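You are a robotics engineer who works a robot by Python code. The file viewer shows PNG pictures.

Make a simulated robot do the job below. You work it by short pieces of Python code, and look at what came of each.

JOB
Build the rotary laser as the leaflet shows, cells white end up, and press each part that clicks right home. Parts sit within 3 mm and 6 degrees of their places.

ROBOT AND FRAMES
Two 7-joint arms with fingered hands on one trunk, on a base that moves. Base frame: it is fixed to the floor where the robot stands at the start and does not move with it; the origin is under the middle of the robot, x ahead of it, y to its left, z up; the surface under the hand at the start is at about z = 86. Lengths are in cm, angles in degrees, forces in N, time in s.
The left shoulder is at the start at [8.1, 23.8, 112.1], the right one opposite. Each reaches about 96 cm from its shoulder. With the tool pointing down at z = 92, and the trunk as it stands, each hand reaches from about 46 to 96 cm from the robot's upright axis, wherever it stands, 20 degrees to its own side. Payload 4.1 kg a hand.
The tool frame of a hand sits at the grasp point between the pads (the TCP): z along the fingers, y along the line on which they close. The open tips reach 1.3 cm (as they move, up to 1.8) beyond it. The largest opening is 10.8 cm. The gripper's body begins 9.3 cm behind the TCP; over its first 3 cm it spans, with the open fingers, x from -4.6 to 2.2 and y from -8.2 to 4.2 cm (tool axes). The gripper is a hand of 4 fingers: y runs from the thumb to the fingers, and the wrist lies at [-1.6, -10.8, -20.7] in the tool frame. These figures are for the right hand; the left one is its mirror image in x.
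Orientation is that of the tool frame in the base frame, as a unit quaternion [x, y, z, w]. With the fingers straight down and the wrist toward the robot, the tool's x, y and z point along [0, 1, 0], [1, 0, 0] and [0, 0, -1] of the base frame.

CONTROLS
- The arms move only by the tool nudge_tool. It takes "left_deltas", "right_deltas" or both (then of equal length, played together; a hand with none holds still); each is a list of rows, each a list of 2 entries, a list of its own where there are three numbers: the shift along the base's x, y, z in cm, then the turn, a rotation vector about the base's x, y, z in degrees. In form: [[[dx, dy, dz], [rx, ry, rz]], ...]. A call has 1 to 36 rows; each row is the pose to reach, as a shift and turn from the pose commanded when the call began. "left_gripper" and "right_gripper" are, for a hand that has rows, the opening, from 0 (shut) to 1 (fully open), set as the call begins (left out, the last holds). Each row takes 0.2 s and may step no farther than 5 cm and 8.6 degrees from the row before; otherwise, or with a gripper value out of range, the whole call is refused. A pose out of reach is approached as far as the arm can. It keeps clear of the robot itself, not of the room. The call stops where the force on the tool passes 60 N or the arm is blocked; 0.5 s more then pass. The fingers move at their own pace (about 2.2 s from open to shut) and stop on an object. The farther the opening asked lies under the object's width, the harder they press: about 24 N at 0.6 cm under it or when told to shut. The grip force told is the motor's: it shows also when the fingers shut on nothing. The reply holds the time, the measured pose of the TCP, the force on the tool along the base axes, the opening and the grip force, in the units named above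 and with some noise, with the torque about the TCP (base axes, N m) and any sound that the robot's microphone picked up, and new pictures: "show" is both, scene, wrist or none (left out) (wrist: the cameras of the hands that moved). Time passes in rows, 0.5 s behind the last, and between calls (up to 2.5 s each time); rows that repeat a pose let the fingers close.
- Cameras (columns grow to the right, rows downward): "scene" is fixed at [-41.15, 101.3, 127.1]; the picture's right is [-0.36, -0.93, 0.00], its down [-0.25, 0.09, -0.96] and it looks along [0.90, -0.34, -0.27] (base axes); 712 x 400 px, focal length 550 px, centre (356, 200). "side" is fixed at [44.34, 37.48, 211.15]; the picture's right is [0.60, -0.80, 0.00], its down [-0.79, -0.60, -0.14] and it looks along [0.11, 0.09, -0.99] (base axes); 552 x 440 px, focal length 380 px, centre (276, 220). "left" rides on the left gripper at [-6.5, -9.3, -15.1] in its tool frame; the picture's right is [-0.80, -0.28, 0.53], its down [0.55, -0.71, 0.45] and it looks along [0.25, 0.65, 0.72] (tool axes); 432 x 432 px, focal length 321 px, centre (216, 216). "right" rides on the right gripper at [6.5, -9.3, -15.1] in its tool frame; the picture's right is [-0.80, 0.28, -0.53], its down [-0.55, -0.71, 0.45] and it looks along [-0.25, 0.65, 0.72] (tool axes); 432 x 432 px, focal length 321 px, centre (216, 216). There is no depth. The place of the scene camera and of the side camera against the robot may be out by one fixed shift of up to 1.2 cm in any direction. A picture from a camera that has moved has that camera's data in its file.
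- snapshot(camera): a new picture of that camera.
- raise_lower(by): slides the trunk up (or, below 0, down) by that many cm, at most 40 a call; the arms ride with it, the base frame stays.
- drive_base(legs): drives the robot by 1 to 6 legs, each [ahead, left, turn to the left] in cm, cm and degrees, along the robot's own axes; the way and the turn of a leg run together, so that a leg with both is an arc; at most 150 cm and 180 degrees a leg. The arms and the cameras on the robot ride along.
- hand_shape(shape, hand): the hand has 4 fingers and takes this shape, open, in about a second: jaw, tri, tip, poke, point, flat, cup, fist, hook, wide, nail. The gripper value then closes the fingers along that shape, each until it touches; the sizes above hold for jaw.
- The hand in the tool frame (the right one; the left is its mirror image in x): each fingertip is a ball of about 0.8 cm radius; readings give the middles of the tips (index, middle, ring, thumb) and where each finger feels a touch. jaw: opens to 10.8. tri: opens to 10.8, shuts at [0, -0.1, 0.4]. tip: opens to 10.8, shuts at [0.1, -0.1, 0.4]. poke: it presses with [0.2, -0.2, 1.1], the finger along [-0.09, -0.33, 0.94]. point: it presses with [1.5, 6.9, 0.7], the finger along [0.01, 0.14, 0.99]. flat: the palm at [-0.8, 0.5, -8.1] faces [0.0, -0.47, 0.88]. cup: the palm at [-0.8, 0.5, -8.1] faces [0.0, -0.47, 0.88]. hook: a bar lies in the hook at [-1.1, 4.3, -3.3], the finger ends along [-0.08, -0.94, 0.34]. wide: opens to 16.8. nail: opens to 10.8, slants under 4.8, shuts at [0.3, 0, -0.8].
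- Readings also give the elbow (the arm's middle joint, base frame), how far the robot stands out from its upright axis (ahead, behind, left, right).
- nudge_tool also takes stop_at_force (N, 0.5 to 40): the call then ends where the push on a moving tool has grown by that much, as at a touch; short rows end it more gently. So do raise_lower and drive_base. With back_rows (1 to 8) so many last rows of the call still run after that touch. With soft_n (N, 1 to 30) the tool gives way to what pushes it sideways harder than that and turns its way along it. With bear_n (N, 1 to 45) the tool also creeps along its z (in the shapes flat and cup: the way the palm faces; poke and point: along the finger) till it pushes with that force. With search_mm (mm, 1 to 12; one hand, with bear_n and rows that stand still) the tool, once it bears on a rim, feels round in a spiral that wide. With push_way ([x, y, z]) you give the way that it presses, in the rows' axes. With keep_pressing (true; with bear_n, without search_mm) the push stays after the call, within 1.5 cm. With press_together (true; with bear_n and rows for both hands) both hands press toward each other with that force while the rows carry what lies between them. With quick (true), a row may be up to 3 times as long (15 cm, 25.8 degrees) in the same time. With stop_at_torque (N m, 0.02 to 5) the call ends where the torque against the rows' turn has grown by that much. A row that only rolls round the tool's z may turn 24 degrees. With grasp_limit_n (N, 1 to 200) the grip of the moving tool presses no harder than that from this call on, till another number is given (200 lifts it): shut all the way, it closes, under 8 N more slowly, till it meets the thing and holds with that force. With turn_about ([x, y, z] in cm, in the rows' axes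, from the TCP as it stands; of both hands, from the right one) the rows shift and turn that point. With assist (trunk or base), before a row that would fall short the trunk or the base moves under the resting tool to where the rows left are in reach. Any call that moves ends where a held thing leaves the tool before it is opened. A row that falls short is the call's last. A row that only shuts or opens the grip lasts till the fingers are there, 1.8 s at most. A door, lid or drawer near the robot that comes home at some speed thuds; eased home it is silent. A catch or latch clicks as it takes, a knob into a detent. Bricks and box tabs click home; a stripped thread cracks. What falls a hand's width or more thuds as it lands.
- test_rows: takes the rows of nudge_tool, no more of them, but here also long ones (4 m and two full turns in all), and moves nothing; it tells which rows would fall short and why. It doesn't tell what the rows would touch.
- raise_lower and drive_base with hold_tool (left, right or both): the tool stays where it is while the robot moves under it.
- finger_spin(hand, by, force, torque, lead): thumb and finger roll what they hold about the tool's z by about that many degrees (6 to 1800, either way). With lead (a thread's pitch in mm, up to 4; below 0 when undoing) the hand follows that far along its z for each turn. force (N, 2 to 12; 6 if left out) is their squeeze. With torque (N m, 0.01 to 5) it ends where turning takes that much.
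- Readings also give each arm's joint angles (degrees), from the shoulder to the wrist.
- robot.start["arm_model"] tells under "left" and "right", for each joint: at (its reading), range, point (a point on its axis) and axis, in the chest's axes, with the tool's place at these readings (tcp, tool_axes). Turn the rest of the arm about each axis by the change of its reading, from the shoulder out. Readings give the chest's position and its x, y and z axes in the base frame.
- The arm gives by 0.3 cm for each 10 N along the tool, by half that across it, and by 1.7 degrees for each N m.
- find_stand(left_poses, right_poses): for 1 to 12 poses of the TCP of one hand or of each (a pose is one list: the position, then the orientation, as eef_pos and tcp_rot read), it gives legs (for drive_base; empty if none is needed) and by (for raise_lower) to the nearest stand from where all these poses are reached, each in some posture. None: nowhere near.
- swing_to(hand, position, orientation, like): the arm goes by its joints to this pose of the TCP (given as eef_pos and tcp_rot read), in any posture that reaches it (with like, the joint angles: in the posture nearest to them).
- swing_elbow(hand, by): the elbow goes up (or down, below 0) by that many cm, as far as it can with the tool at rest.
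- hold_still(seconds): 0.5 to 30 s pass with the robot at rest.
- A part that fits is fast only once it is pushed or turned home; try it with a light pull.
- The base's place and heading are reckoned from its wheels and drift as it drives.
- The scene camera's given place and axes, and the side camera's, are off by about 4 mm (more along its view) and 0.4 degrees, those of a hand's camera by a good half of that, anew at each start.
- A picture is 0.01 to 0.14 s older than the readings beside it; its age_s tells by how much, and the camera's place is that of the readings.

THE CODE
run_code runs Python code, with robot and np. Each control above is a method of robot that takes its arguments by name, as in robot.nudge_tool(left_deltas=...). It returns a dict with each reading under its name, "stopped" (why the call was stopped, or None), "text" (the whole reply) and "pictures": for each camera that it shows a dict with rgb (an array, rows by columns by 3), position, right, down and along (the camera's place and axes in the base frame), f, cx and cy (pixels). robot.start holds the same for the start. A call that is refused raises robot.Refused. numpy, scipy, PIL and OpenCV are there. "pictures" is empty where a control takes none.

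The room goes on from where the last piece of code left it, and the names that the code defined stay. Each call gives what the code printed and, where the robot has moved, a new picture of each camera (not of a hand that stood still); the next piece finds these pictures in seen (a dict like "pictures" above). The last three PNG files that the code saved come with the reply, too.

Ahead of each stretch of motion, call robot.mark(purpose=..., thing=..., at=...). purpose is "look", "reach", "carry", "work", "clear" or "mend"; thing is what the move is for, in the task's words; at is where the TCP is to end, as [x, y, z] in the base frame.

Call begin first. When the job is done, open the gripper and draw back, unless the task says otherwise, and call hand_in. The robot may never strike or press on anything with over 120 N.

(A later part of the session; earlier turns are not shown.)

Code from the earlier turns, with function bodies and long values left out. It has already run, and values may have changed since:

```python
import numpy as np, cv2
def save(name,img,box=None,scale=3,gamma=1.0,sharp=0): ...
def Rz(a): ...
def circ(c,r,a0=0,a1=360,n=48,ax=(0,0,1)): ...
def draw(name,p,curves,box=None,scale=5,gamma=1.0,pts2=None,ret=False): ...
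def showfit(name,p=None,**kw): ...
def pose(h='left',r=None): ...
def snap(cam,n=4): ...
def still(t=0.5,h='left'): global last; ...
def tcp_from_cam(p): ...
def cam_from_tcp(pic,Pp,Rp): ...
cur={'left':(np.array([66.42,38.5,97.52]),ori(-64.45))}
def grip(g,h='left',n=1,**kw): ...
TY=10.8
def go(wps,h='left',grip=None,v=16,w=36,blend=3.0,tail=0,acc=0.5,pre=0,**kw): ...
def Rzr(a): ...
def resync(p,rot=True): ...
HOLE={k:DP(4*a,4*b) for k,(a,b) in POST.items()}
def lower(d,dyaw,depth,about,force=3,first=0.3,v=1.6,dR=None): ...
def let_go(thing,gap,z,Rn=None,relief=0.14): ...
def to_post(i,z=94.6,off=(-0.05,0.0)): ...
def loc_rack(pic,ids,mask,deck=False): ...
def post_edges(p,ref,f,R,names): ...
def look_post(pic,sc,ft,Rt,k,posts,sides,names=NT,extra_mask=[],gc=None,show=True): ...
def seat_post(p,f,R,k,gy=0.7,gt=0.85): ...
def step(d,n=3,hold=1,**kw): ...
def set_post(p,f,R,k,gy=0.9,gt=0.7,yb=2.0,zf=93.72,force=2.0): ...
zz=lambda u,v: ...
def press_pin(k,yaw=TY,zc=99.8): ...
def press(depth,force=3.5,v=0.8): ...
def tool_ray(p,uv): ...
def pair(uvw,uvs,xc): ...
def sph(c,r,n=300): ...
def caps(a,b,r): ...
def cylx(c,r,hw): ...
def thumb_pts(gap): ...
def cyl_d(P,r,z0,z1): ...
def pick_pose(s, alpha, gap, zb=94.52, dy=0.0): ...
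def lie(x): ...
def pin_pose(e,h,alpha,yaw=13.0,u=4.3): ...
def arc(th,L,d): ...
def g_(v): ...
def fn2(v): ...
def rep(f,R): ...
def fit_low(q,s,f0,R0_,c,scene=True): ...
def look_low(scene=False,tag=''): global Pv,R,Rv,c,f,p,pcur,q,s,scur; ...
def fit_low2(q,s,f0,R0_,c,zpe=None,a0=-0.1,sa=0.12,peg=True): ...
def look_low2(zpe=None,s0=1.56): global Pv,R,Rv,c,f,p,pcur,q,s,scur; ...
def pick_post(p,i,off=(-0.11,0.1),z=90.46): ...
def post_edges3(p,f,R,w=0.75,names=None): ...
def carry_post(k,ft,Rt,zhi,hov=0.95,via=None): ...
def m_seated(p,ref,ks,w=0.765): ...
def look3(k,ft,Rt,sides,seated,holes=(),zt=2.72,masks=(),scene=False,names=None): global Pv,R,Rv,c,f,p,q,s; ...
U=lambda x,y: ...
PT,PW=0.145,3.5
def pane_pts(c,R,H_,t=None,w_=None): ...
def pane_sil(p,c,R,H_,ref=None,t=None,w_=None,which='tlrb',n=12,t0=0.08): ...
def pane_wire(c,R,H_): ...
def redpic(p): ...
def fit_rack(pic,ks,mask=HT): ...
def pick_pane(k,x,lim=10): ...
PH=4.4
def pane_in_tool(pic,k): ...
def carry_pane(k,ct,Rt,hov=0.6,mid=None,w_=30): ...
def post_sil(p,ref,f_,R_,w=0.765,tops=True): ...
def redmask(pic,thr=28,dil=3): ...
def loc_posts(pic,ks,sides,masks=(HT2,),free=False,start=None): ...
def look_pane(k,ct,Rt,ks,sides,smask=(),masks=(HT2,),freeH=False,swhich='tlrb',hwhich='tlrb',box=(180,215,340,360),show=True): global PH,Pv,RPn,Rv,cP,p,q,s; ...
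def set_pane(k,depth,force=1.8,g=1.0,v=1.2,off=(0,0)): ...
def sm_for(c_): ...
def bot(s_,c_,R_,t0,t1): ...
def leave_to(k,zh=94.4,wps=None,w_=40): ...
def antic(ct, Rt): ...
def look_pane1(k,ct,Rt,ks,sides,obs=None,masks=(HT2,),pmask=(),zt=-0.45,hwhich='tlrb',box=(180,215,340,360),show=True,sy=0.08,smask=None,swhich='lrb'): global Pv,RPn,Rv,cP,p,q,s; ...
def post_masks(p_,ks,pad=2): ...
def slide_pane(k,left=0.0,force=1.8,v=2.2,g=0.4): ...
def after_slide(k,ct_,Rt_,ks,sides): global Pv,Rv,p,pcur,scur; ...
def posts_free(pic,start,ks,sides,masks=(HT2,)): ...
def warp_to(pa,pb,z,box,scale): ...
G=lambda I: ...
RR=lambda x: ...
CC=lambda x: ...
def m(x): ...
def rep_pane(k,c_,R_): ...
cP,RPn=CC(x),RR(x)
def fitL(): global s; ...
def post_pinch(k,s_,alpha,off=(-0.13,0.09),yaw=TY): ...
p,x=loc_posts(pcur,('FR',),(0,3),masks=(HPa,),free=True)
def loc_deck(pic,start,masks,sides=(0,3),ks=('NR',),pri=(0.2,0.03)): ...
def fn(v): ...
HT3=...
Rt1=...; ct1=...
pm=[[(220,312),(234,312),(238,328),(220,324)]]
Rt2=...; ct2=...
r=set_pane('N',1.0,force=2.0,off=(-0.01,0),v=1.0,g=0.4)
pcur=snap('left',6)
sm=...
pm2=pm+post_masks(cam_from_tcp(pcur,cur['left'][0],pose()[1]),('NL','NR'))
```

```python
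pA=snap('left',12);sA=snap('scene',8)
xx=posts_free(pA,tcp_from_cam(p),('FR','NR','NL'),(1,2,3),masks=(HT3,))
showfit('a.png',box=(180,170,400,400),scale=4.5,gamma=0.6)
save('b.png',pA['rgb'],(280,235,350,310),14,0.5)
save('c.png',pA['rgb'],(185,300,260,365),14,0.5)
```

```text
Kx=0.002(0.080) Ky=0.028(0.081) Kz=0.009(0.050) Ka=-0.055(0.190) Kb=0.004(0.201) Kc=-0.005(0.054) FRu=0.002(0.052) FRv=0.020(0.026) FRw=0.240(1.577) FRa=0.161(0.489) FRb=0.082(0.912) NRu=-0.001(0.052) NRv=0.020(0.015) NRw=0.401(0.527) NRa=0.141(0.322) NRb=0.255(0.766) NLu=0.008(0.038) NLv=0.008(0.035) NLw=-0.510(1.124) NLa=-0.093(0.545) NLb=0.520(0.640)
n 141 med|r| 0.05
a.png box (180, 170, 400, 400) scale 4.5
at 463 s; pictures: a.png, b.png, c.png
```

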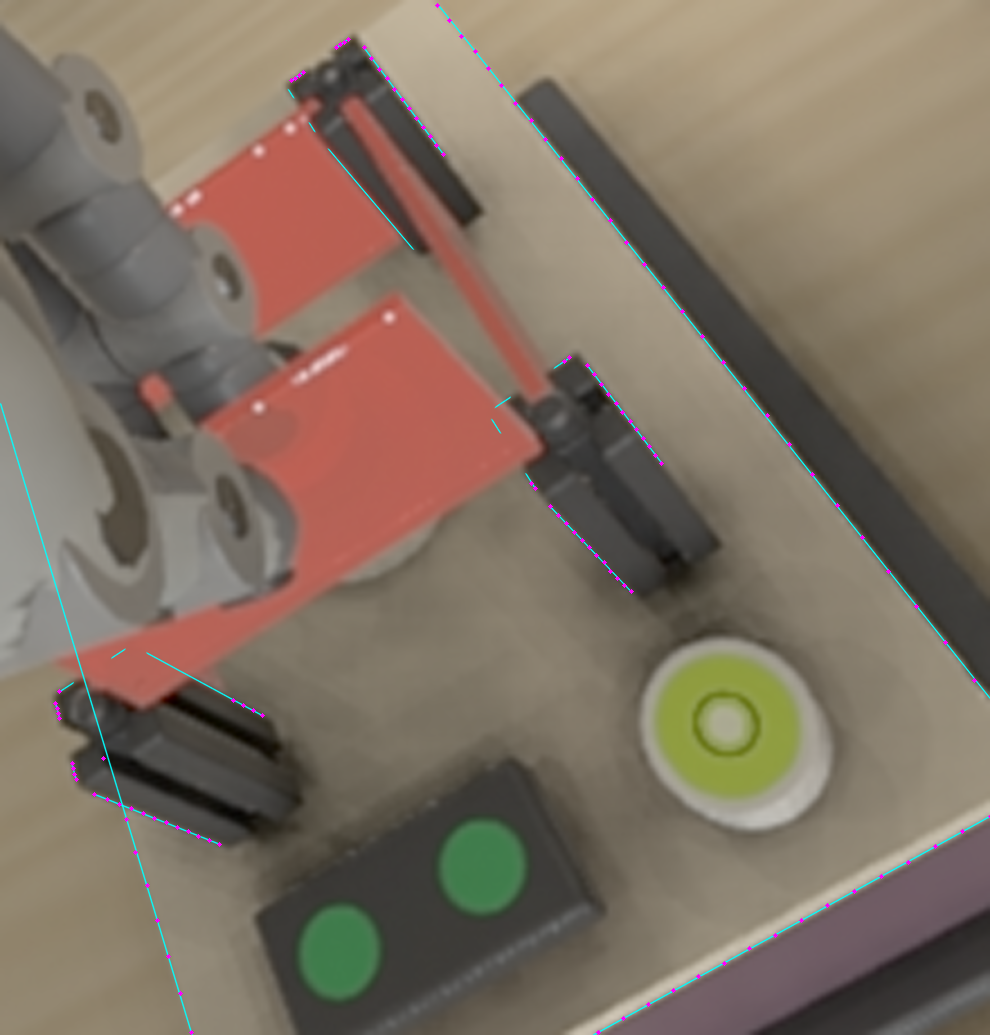

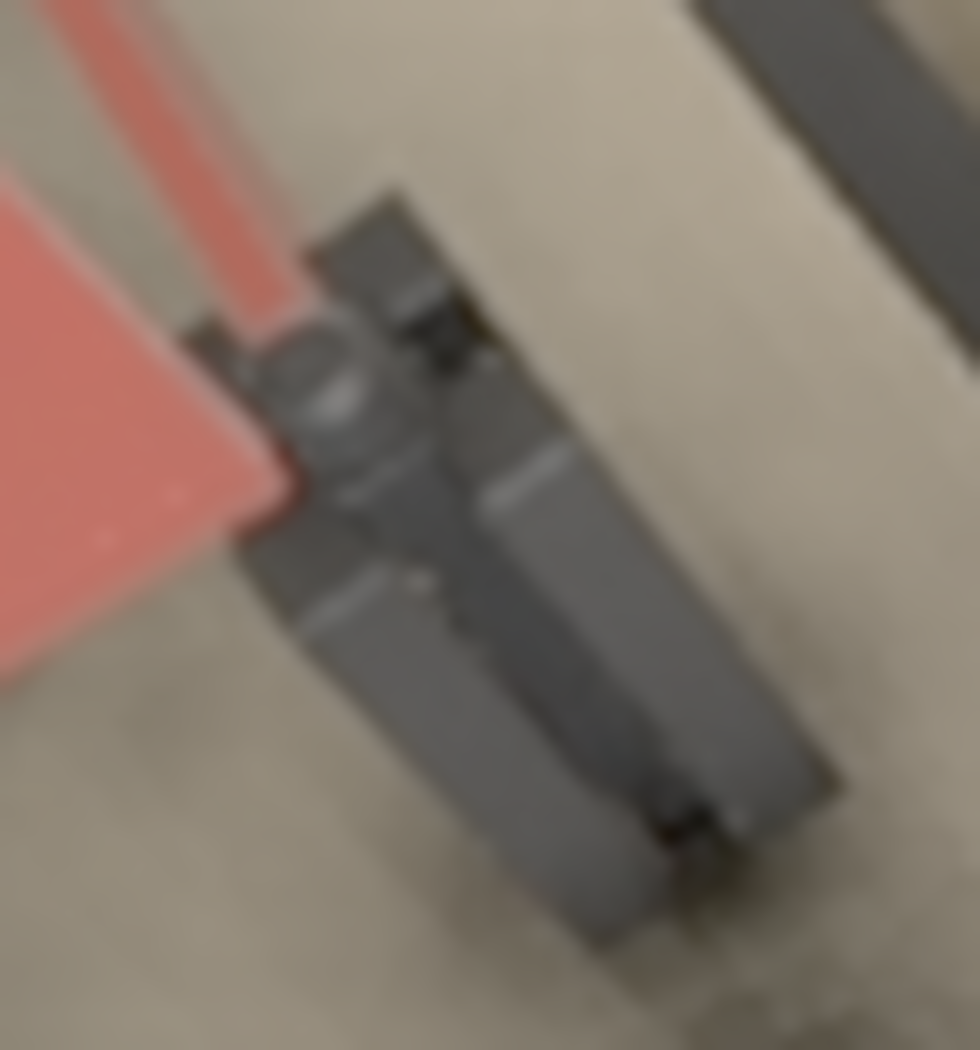

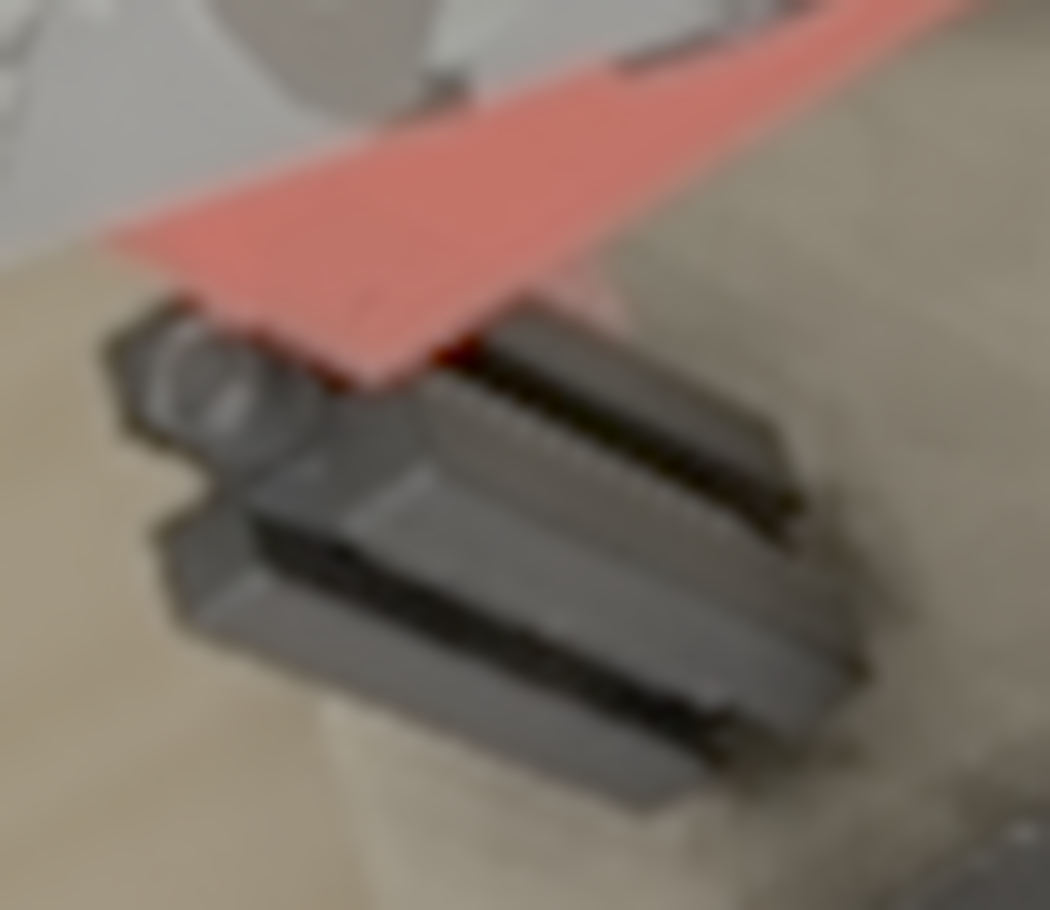

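```python
pcur,scur=pA,sA
sm0=[[(500,165),(514,165),(511,187),(500,187)],[(481,184.5),(493,184.5),(493,205),(481,205)]]
ct3,Rt3=look_pane1('N',ct2,Rt2,('FR','NR','NL'),(1,2,3),masks=(HT3,),pmask=pm,smask=sm0,sy=0.15,swhich='lr',zt=-0.47,hwhich='tlrb',show=False)
print(PW,PT,PH)
def posttop(k,g=0.215,w=0.75,c=0.38):
    F=lambda a,b,z=4.52:HOLE[k]+Rzr(TY).apply([a,b,z])
    q_=[(w,w),(w,g),(c,g),(c,-g),(w,-g)];o=[]
    for i in range(4):
        o+=[F(*(Rz(-90*i)@np.r_[a,0])[:2]) for a in q_]
    return [np.array(o+[o[0]]),circ(F(0,0,4.97),0.25)]
draw('a.png',p,posttop('NR')+pane_wire(cP,RPn,PH),box=(285,245,330,290),scale=22,gamma=0.5)
draw('b.png',p,posttop('NL')+pane_wire(cP,RPn,PH),box=(185,308,230,353),scale=22,gamma=0.5)
r=still(0.8)
```

```text
Kx=0.012(0.050) Ky=-0.057(0.040) Kz=-0.187(0.035) Ka=0.166(0.100) Kb=-0.212(0.131) Kc=-0.058(0.041)
n 141 med|r| 0.12
vision TCP [ 48.45  34.3  101.88] yaw=7.28 zax=[ 3.29 -1.02] | cur [ 48.38  34.32 102.01] yaw=7.34 zax=[ 3.08 -1.18]
x=48.549(0.026) y=34.289(0.012) z=102.365(0.033) ra=-0.811(0.227) rb=0.355(0.228) rc=-0.208(0.195) su=-0.030(0.024) sv=-0.016(0.030) sb=0.083(0.030)
n 69 med|r| 0.11
bottom + [ 0.03 -0.07 -0.13]
bottom - [-0.02 -0.07 -0.04]
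top mid [ 0.05 -0.01  4.32]
rot in slot frame (pitch,swing,yaw) [-0.75  0.59 -0.37] top in tool [-0.03  0.13 -0.48] up in tool [-0.64  3.68]
3.5 0.145 4.4
a.png box (285, 245, 330, 290) scale 22
b.png box (185, 308, 230, 353) scale 22
t=464.1 stop=None pos=[ 48.61  34.43 101.88] yaw=7.34 z_axis=[ 3.08 -1.18] F=[0.4, -0.9, -0.5] T=[0.01, 0.0, -0.01] gap=0.0 grip=10.0
   | left_mean force: [0.02, -0.16, 0.0]
   | left_touch: [[-1.04, 0.28, 0.41], [0.74, 0.09, 0.34], -, [-0.12, -0.18, 0.41]]
at 464 s; pictures: scene, side, a.png, b.png
```

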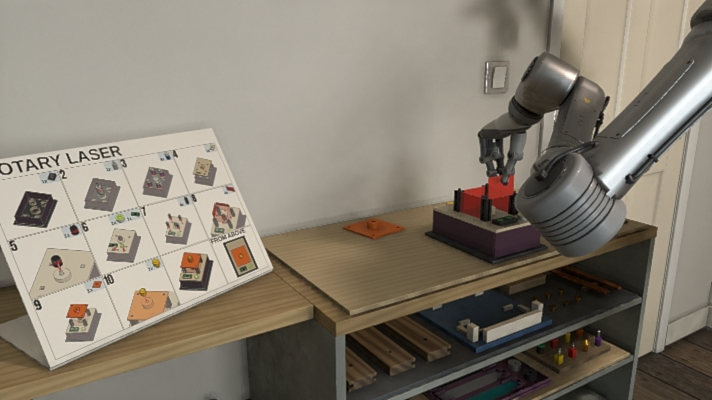

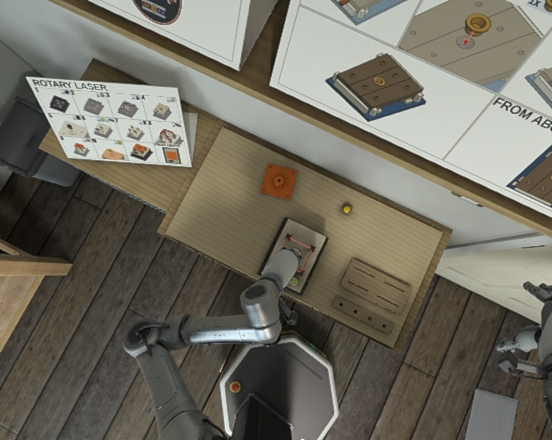

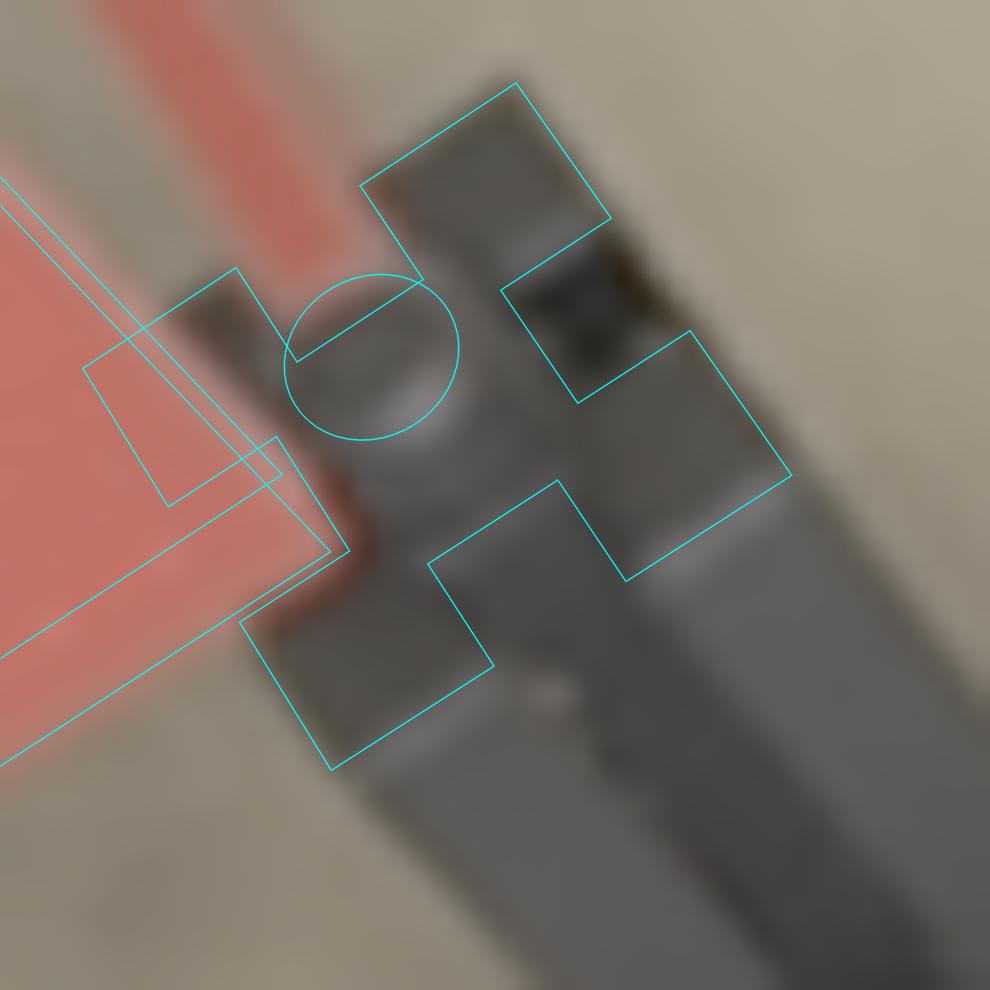

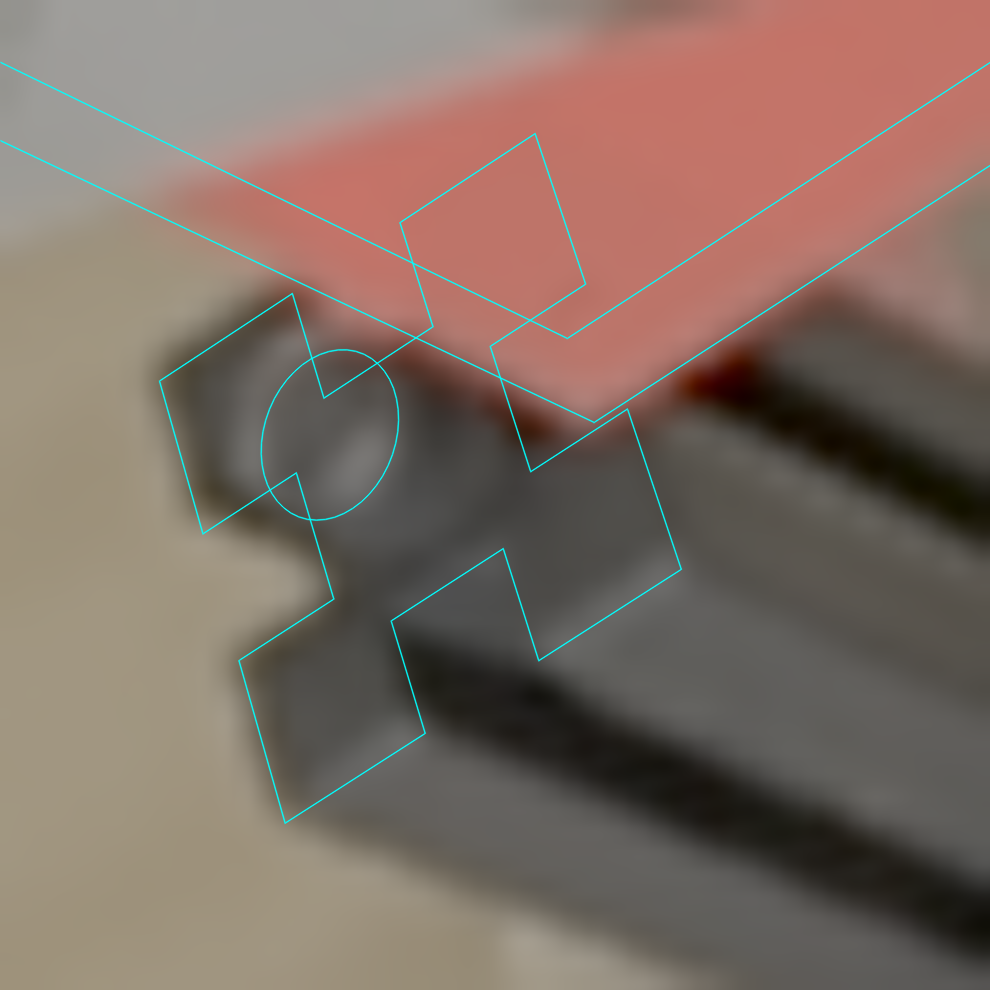

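```python
resync(p,rot=False)
robot.mark(purpose="mend",thing="red pane",at=[48.5,34.4,101.0])
r=step(Rzr(TY).apply([-0.03,0.085,0.0]),n=3,hold=2)
pcur=snap('left',8);scur=snap('scene',6)
ct3,Rt3=look_pane1('N',ct3,Rt3,('FR','NR','NL'),(1,2,3),masks=(HT3,),pmask=pm,smask=sm0,sy=0.15,swhich='lr',zt=-0.47,hwhich='tlrb',show=False)
draw('a.png',p,posttop('NR')+pane_wire(cP,RPn,PH),box=(285,245,330,290),scale=18,gamma=0.5)
draw('b.png',p,posttop('NL')+pane_wire(cP,RPn,PH),box=(185,308,230,353),scale=18,gamma=0.5)
```

```text
t=465.6 stop=None pos=[ 48.58  34.33 101.79] yaw=7.34 z_axis=[ 3.08 -1.18] F=[-0.1, 0.1, 0.2] T=[0.01, -0.02, -0.02] gap=0.0 grip=10.3
   | left_mean force: [-0.07, 0.17, -0.2]
   | left_touch: [[-1.04, 0.17, 0.42], [0.77, -0.01, 0.41], -, [-0.1, -0.1, 0.42]]
   | left joints allow a turn about the tool's z of: [260.0, -40.0]
   heard None
Kx=-0.034(0.049) Ky=-0.019(0.041) Kz=-0.075(0.034) Ka=0.185(0.101) Kb=-0.169(0.127) Kc=-0.061(0.041)
n 139 med|r| 0.08
vision TCP [ 48.42  34.39 101.85] yaw=7.28 zax=[ 3.25 -1.  ] | cur [ 48.4   34.37 101.88] yaw=7.34 zax=[ 3.08 -1.18]
x=48.510(0.026) y=34.385(0.012) z=102.354(0.033) ra=-0.093(0.241) rb=0.562(0.239) rc=0.335(0.199) su=-0.026(0.023) sv=-0.015(0.030) sb=0.079(0.029)
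n 68 med|r| 0.11
bottom + [-0.06  0.03 -0.14]
bottom - [-0.07  0.03 -0.05]
top mid [0.03 0.09 4.3 ]
rot in slot frame (pitch,swing,yaw) [-0.72  1.2  -0.03] top in tool [-0.03  0.12 -0.5 ] up in tool [-0.61  4.25]
a.png box (285, 245, 330, 290) scale 18
b.png box (185, 308, 230, 353) scale 18
at 466 s; pictures: scene, side, a.png, b.png
```

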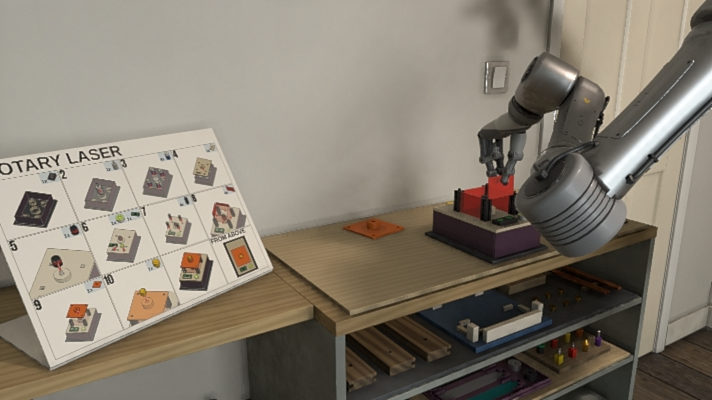

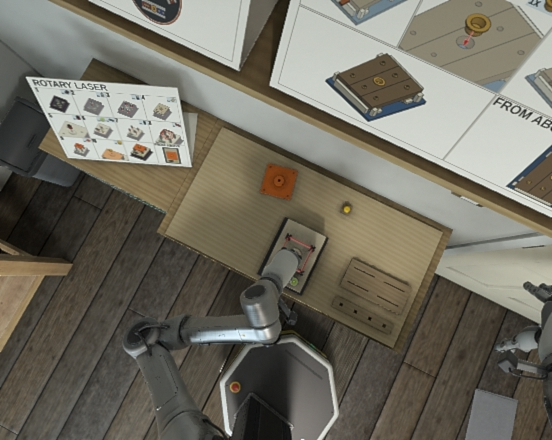

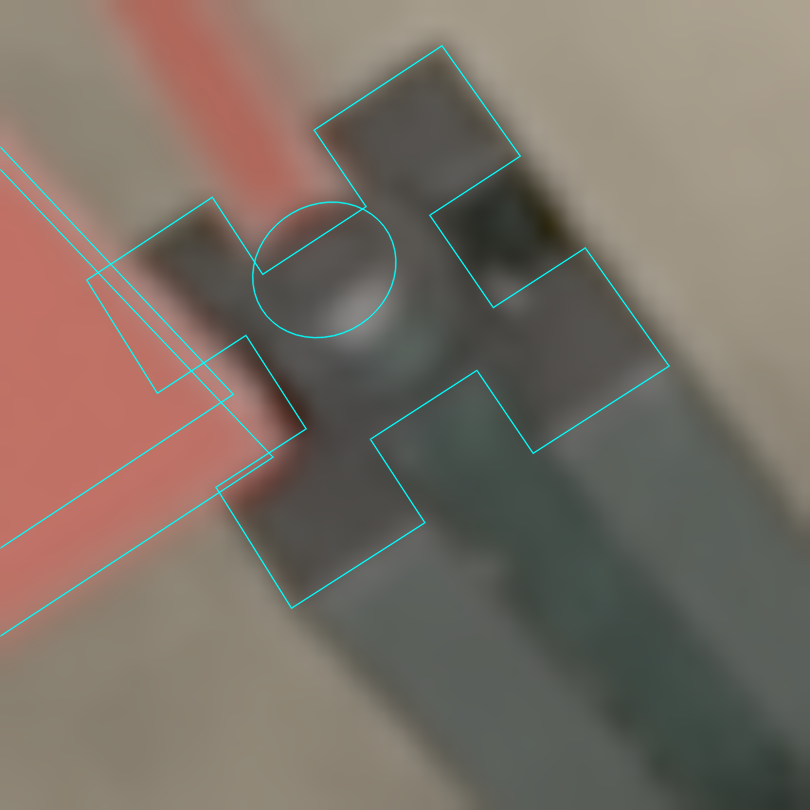

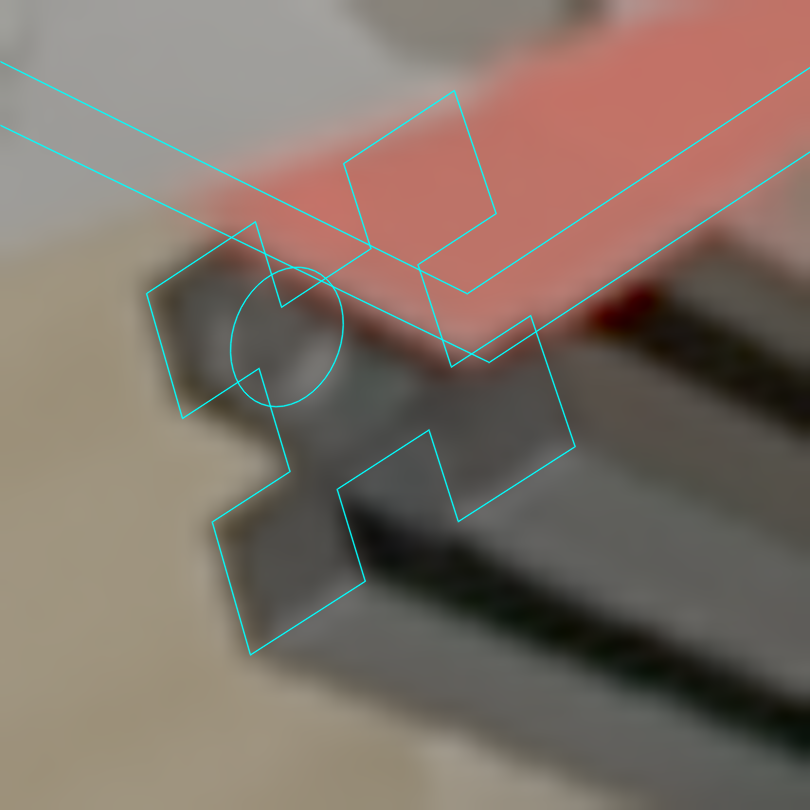

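```python
resync(p,rot=False)
r=step(Rzr(TY).apply([0.035,0.0,0.0]),n=2,hold=2,grip=0.0,grasp_limit_n=3.0)
pcur=snap('left',8);scur=snap('scene',6)
ct3,Rt3=look_pane1('N',ct3,Rt3,('FR','NR','NL'),(1,2,3),masks=(HT3,),pmask=pm,smask=sm0,sy=0.15,swhich='lr',zt=-0.48,hwhich='tlrb',show=False)
draw('a.png',p,posttop('NR')+pane_wire(cP,RPn,PH),box=(285,245,330,290),scale=18,gamma=0.5)
draw('b.png',p,posttop('NL')+pane_wire(cP,RPn,PH),box=(185,308,230,353),scale=18,gamma=0.5)
```

```text
t=466.9 stop=None pos=[ 48.56  34.56 101.75] yaw=7.34 z_axis=[ 3.08 -1.18] F=[-0.5, -0.5, 0.1] T=[-0.06, 0.02, 0.02] gap=0.0 grip=3.2
   | left_mean force: [-0.36, 0.09, 0.07]
   | left_touch: [[-1.06, 0.17, 0.41], [0.88, -0.06, 0.54], -, [0.04, -0.2, 0.45]]
   | left joints allow a turn about the tool's z of: [260.0, -40.0]
   heard None
Kx=-0.123(0.048) Ky=0.033(0.038) Kz=-0.025(0.033) Ka=0.174(0.093) Kb=-0.203(0.125) Kc=-0.081(0.040)
n 139 med|r| 0.08
vision TCP [ 48.39  34.46 101.88] yaw=7.26 zax=[ 3.28 -1.01] | cur [ 48.45  34.4  101.85] yaw=7.34 zax=[ 3.08 -1.18]
x=48.479(0.025) y=34.493(0.012) z=102.375(0.032) ra=-1.882(0.235) rb=-0.672(0.224) rc=0.896(0.194) su=-0.023(0.024) sv=-0.015(0.030) sb=0.086(0.031)
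n 67 med|r| 0.07
bottom + [-0.1  -0.01 -0.23]
bottom - [ 0.01 -0.01  0.1 ]
top mid [0.02 0.2  4.33]
rot in slot frame (pitch,swing,yaw) [-2.72  0.85  0.82] top in tool [ 0.01  0.12 -0.49] up in tool [1.35 3.79]
a.png box (285, 245, 330, 290) scale 18
b.png box (185, 308, 230, 353) scale 18
at 467 s; pictures: scene, side, a.png, b.png
```

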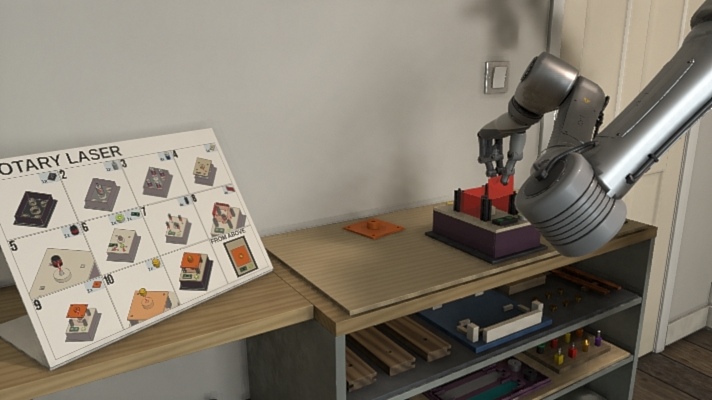

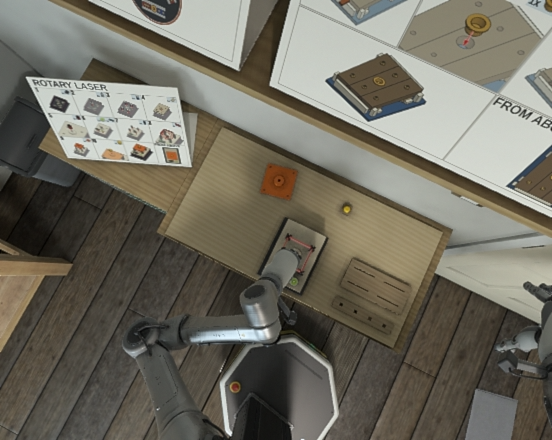

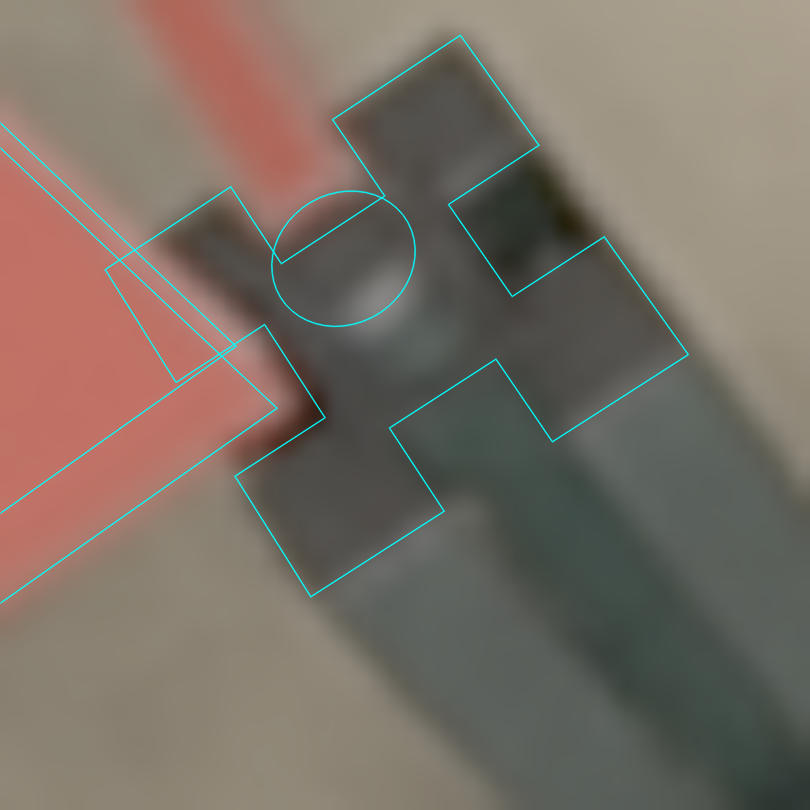

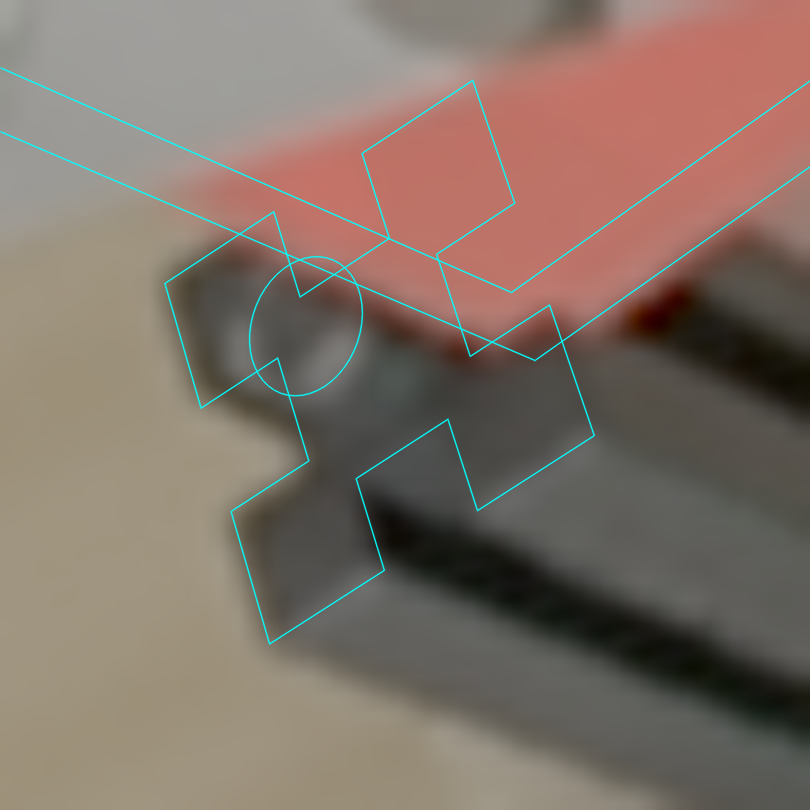

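```python
resync(p,rot=False)
Pc,Rc=cur['left'];d=Rzr(TY).apply([0.0,-0.02,0])
r=go([(Pc+d-[0,0,1.05],None)],v=0.7,acc=0.3,stop_at_force=2.0,tail=1)
print(r['stopped'],r.get('heard'))
pcur=snap('left',6);scur=snap('scene',6)
pm2=pm+post_masks(cam_from_tcp(pcur,cur['left'][0],pose()[1]),('NL','NR'))
ct4,Rt4=look_pane1('N',ct3,Rt3,('FR','NR','NL'),(1,2,3),masks=(HT3,),pmask=pm2,smask=sm,sy=0.15,swhich='lr',zt=-0.48,hwhich='tlrb')
```

```text
t=469.6 stop=None pos=[ 48.58  34.48 100.79] yaw=7.34 z_axis=[ 3.08 -1.18] F=[-0.9, 0.4, 0.2] T=[0.0, 0.02, -0.01] gap=0.0 grip=3.4
   | left_touch: [[-0.96, 0.22, 0.36], [0.84, 0.07, 0.35], -, [-0.02, -0.22, 0.49]]
   | left joints allow a turn about the tool's z of: [260.0, -40.0]
None None
Kx=-0.041(0.045) Ky=-0.074(0.042) Kz=-0.020(0.035) Ka=0.216(0.106) Kb=-0.131(0.125) Kc=-0.085(0.041)
n 132 med|r| 0.09
vision TCP [ 48.4   34.41 100.86] yaw=7.25 zax=[ 3.21 -0.97] | cur [ 48.4   34.44 100.83] yaw=7.34 zax=[ 3.08 -1.18]
c.png box (150, 130, 432, 432) scale 3.4
x=48.461(0.034) y=34.448(0.017) z=101.345(0.042) ra=1.234(0.752) rb=-0.473(0.334) rc=-0.348(0.512) su=-0.015(0.027) sv=-0.015(0.030) sb=0.085(0.037)
n 40 med|r| 0.06
bottom + [-0.05  0.04 -1.2 ]
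bottom - [ 0.    0.04 -1.01]
top mid [-0.01  0.16  3.29]
rot in slot frame (pitch,swing,yaw) [-1.54  0.22  0.46] top in tool [ 0.02  0.09 -0.48] up in tool [0.18 3.18]
a.png box (180, 215, 340, 360) scale 6.25
b.png box (np.int64(471), np.int64(170), np.int64(531), np.int64(220)) scale 16
at 470 s; pictures: scene, left, side, c.png, a.png, b.png
```

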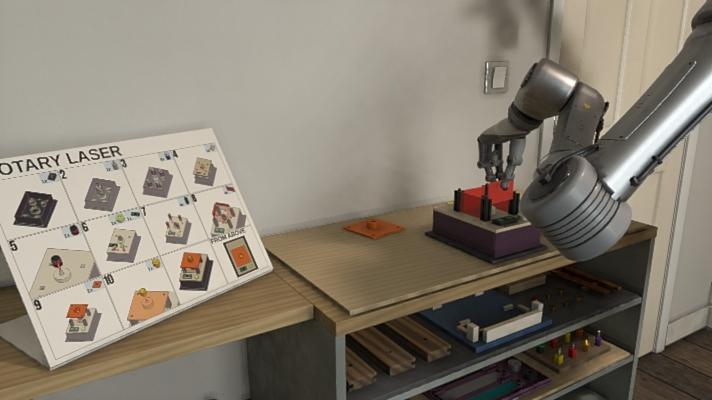

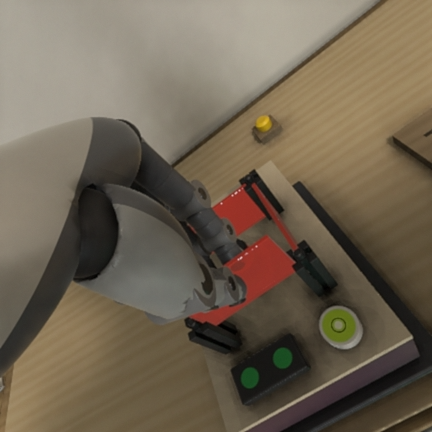

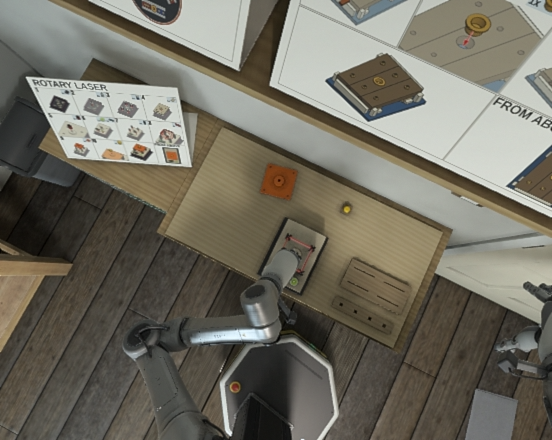

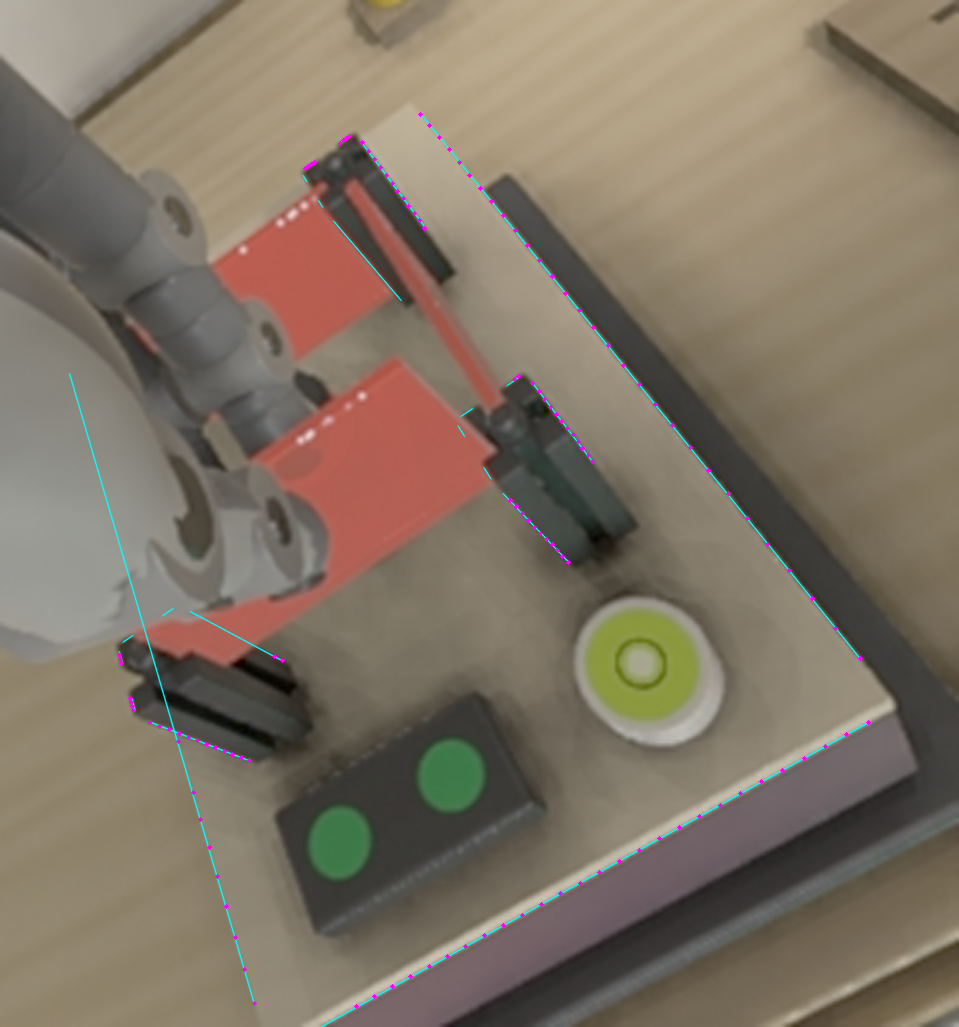

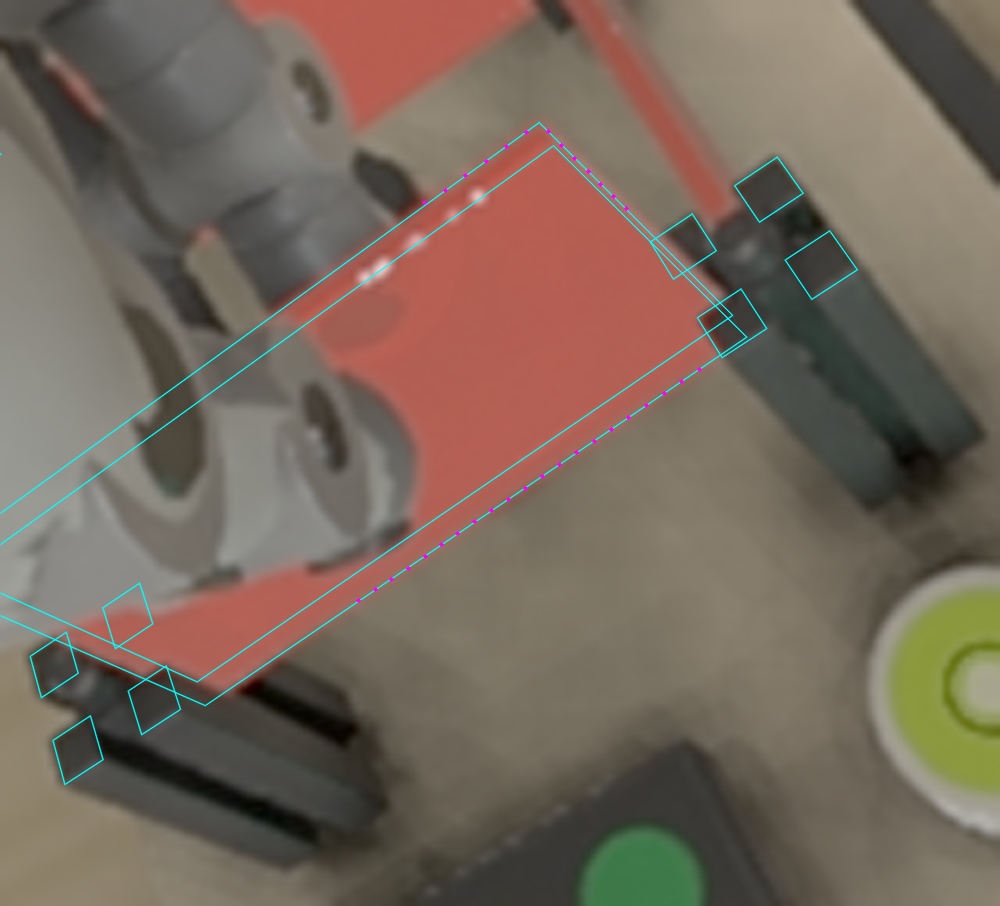

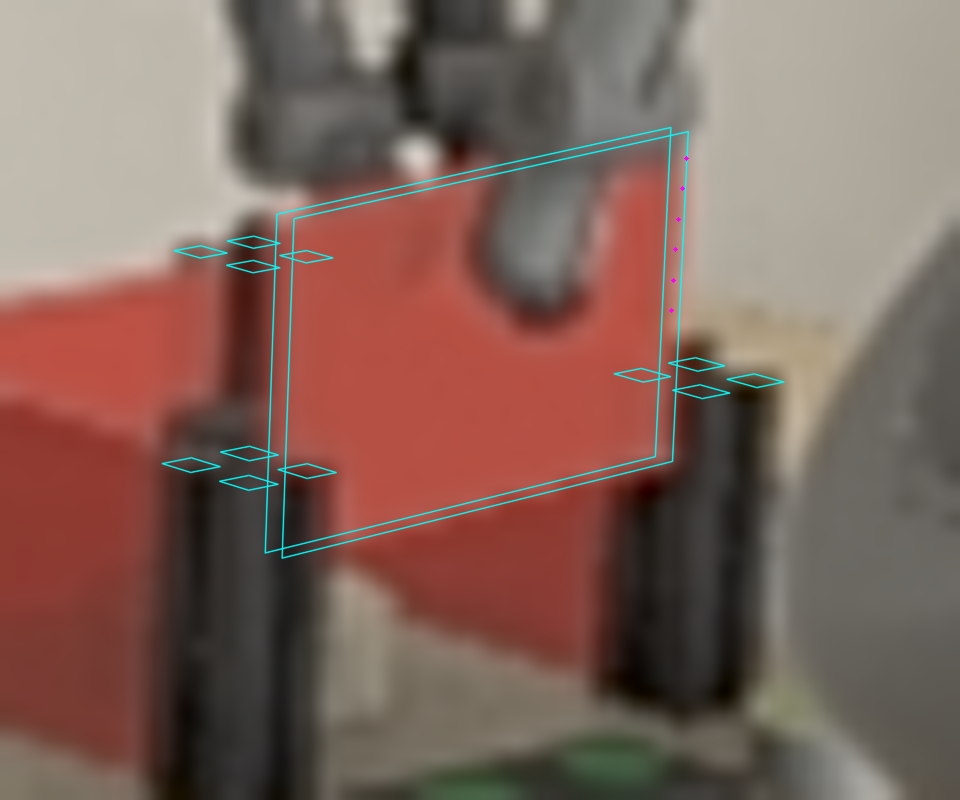

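```python
robot.mark(purpose="clear",thing="red pane",at=[48.4,34.4,101.5])
r=grip(0.9,n=2);print(r.get('heard'))
pcur=snap('left',6);scur=snap('scene',4)
save('a1.png',pcur['rgb'],(160,150,400,390),4,0.7)
save('a2.png',scur['rgb'],(450,160,550,240),9,0.7)
```

```text
t=471.2 stop=None pos=[ 48.59  34.48 100.78] yaw=7.34 z_axis=[ 3.08 -1.18] F=[-0.1, 0.1, 0.7] T=[0.01, -0.01, 0.03] gap=1.06 grip=0.0
   | left_mean force: [0.16, -0.09, -0.06]
   | left joints allow a turn about the tool's z of: [260.0, -40.0]
[[-1.04, 1.23, 0.41], [0.95, 1.2, 0.37], [2.62, -0.7, -6.0], [-0.01, -1.28, 0.32]] []
None
at 471 s; pictures: scene, left, side, a1.png, a2.png
```

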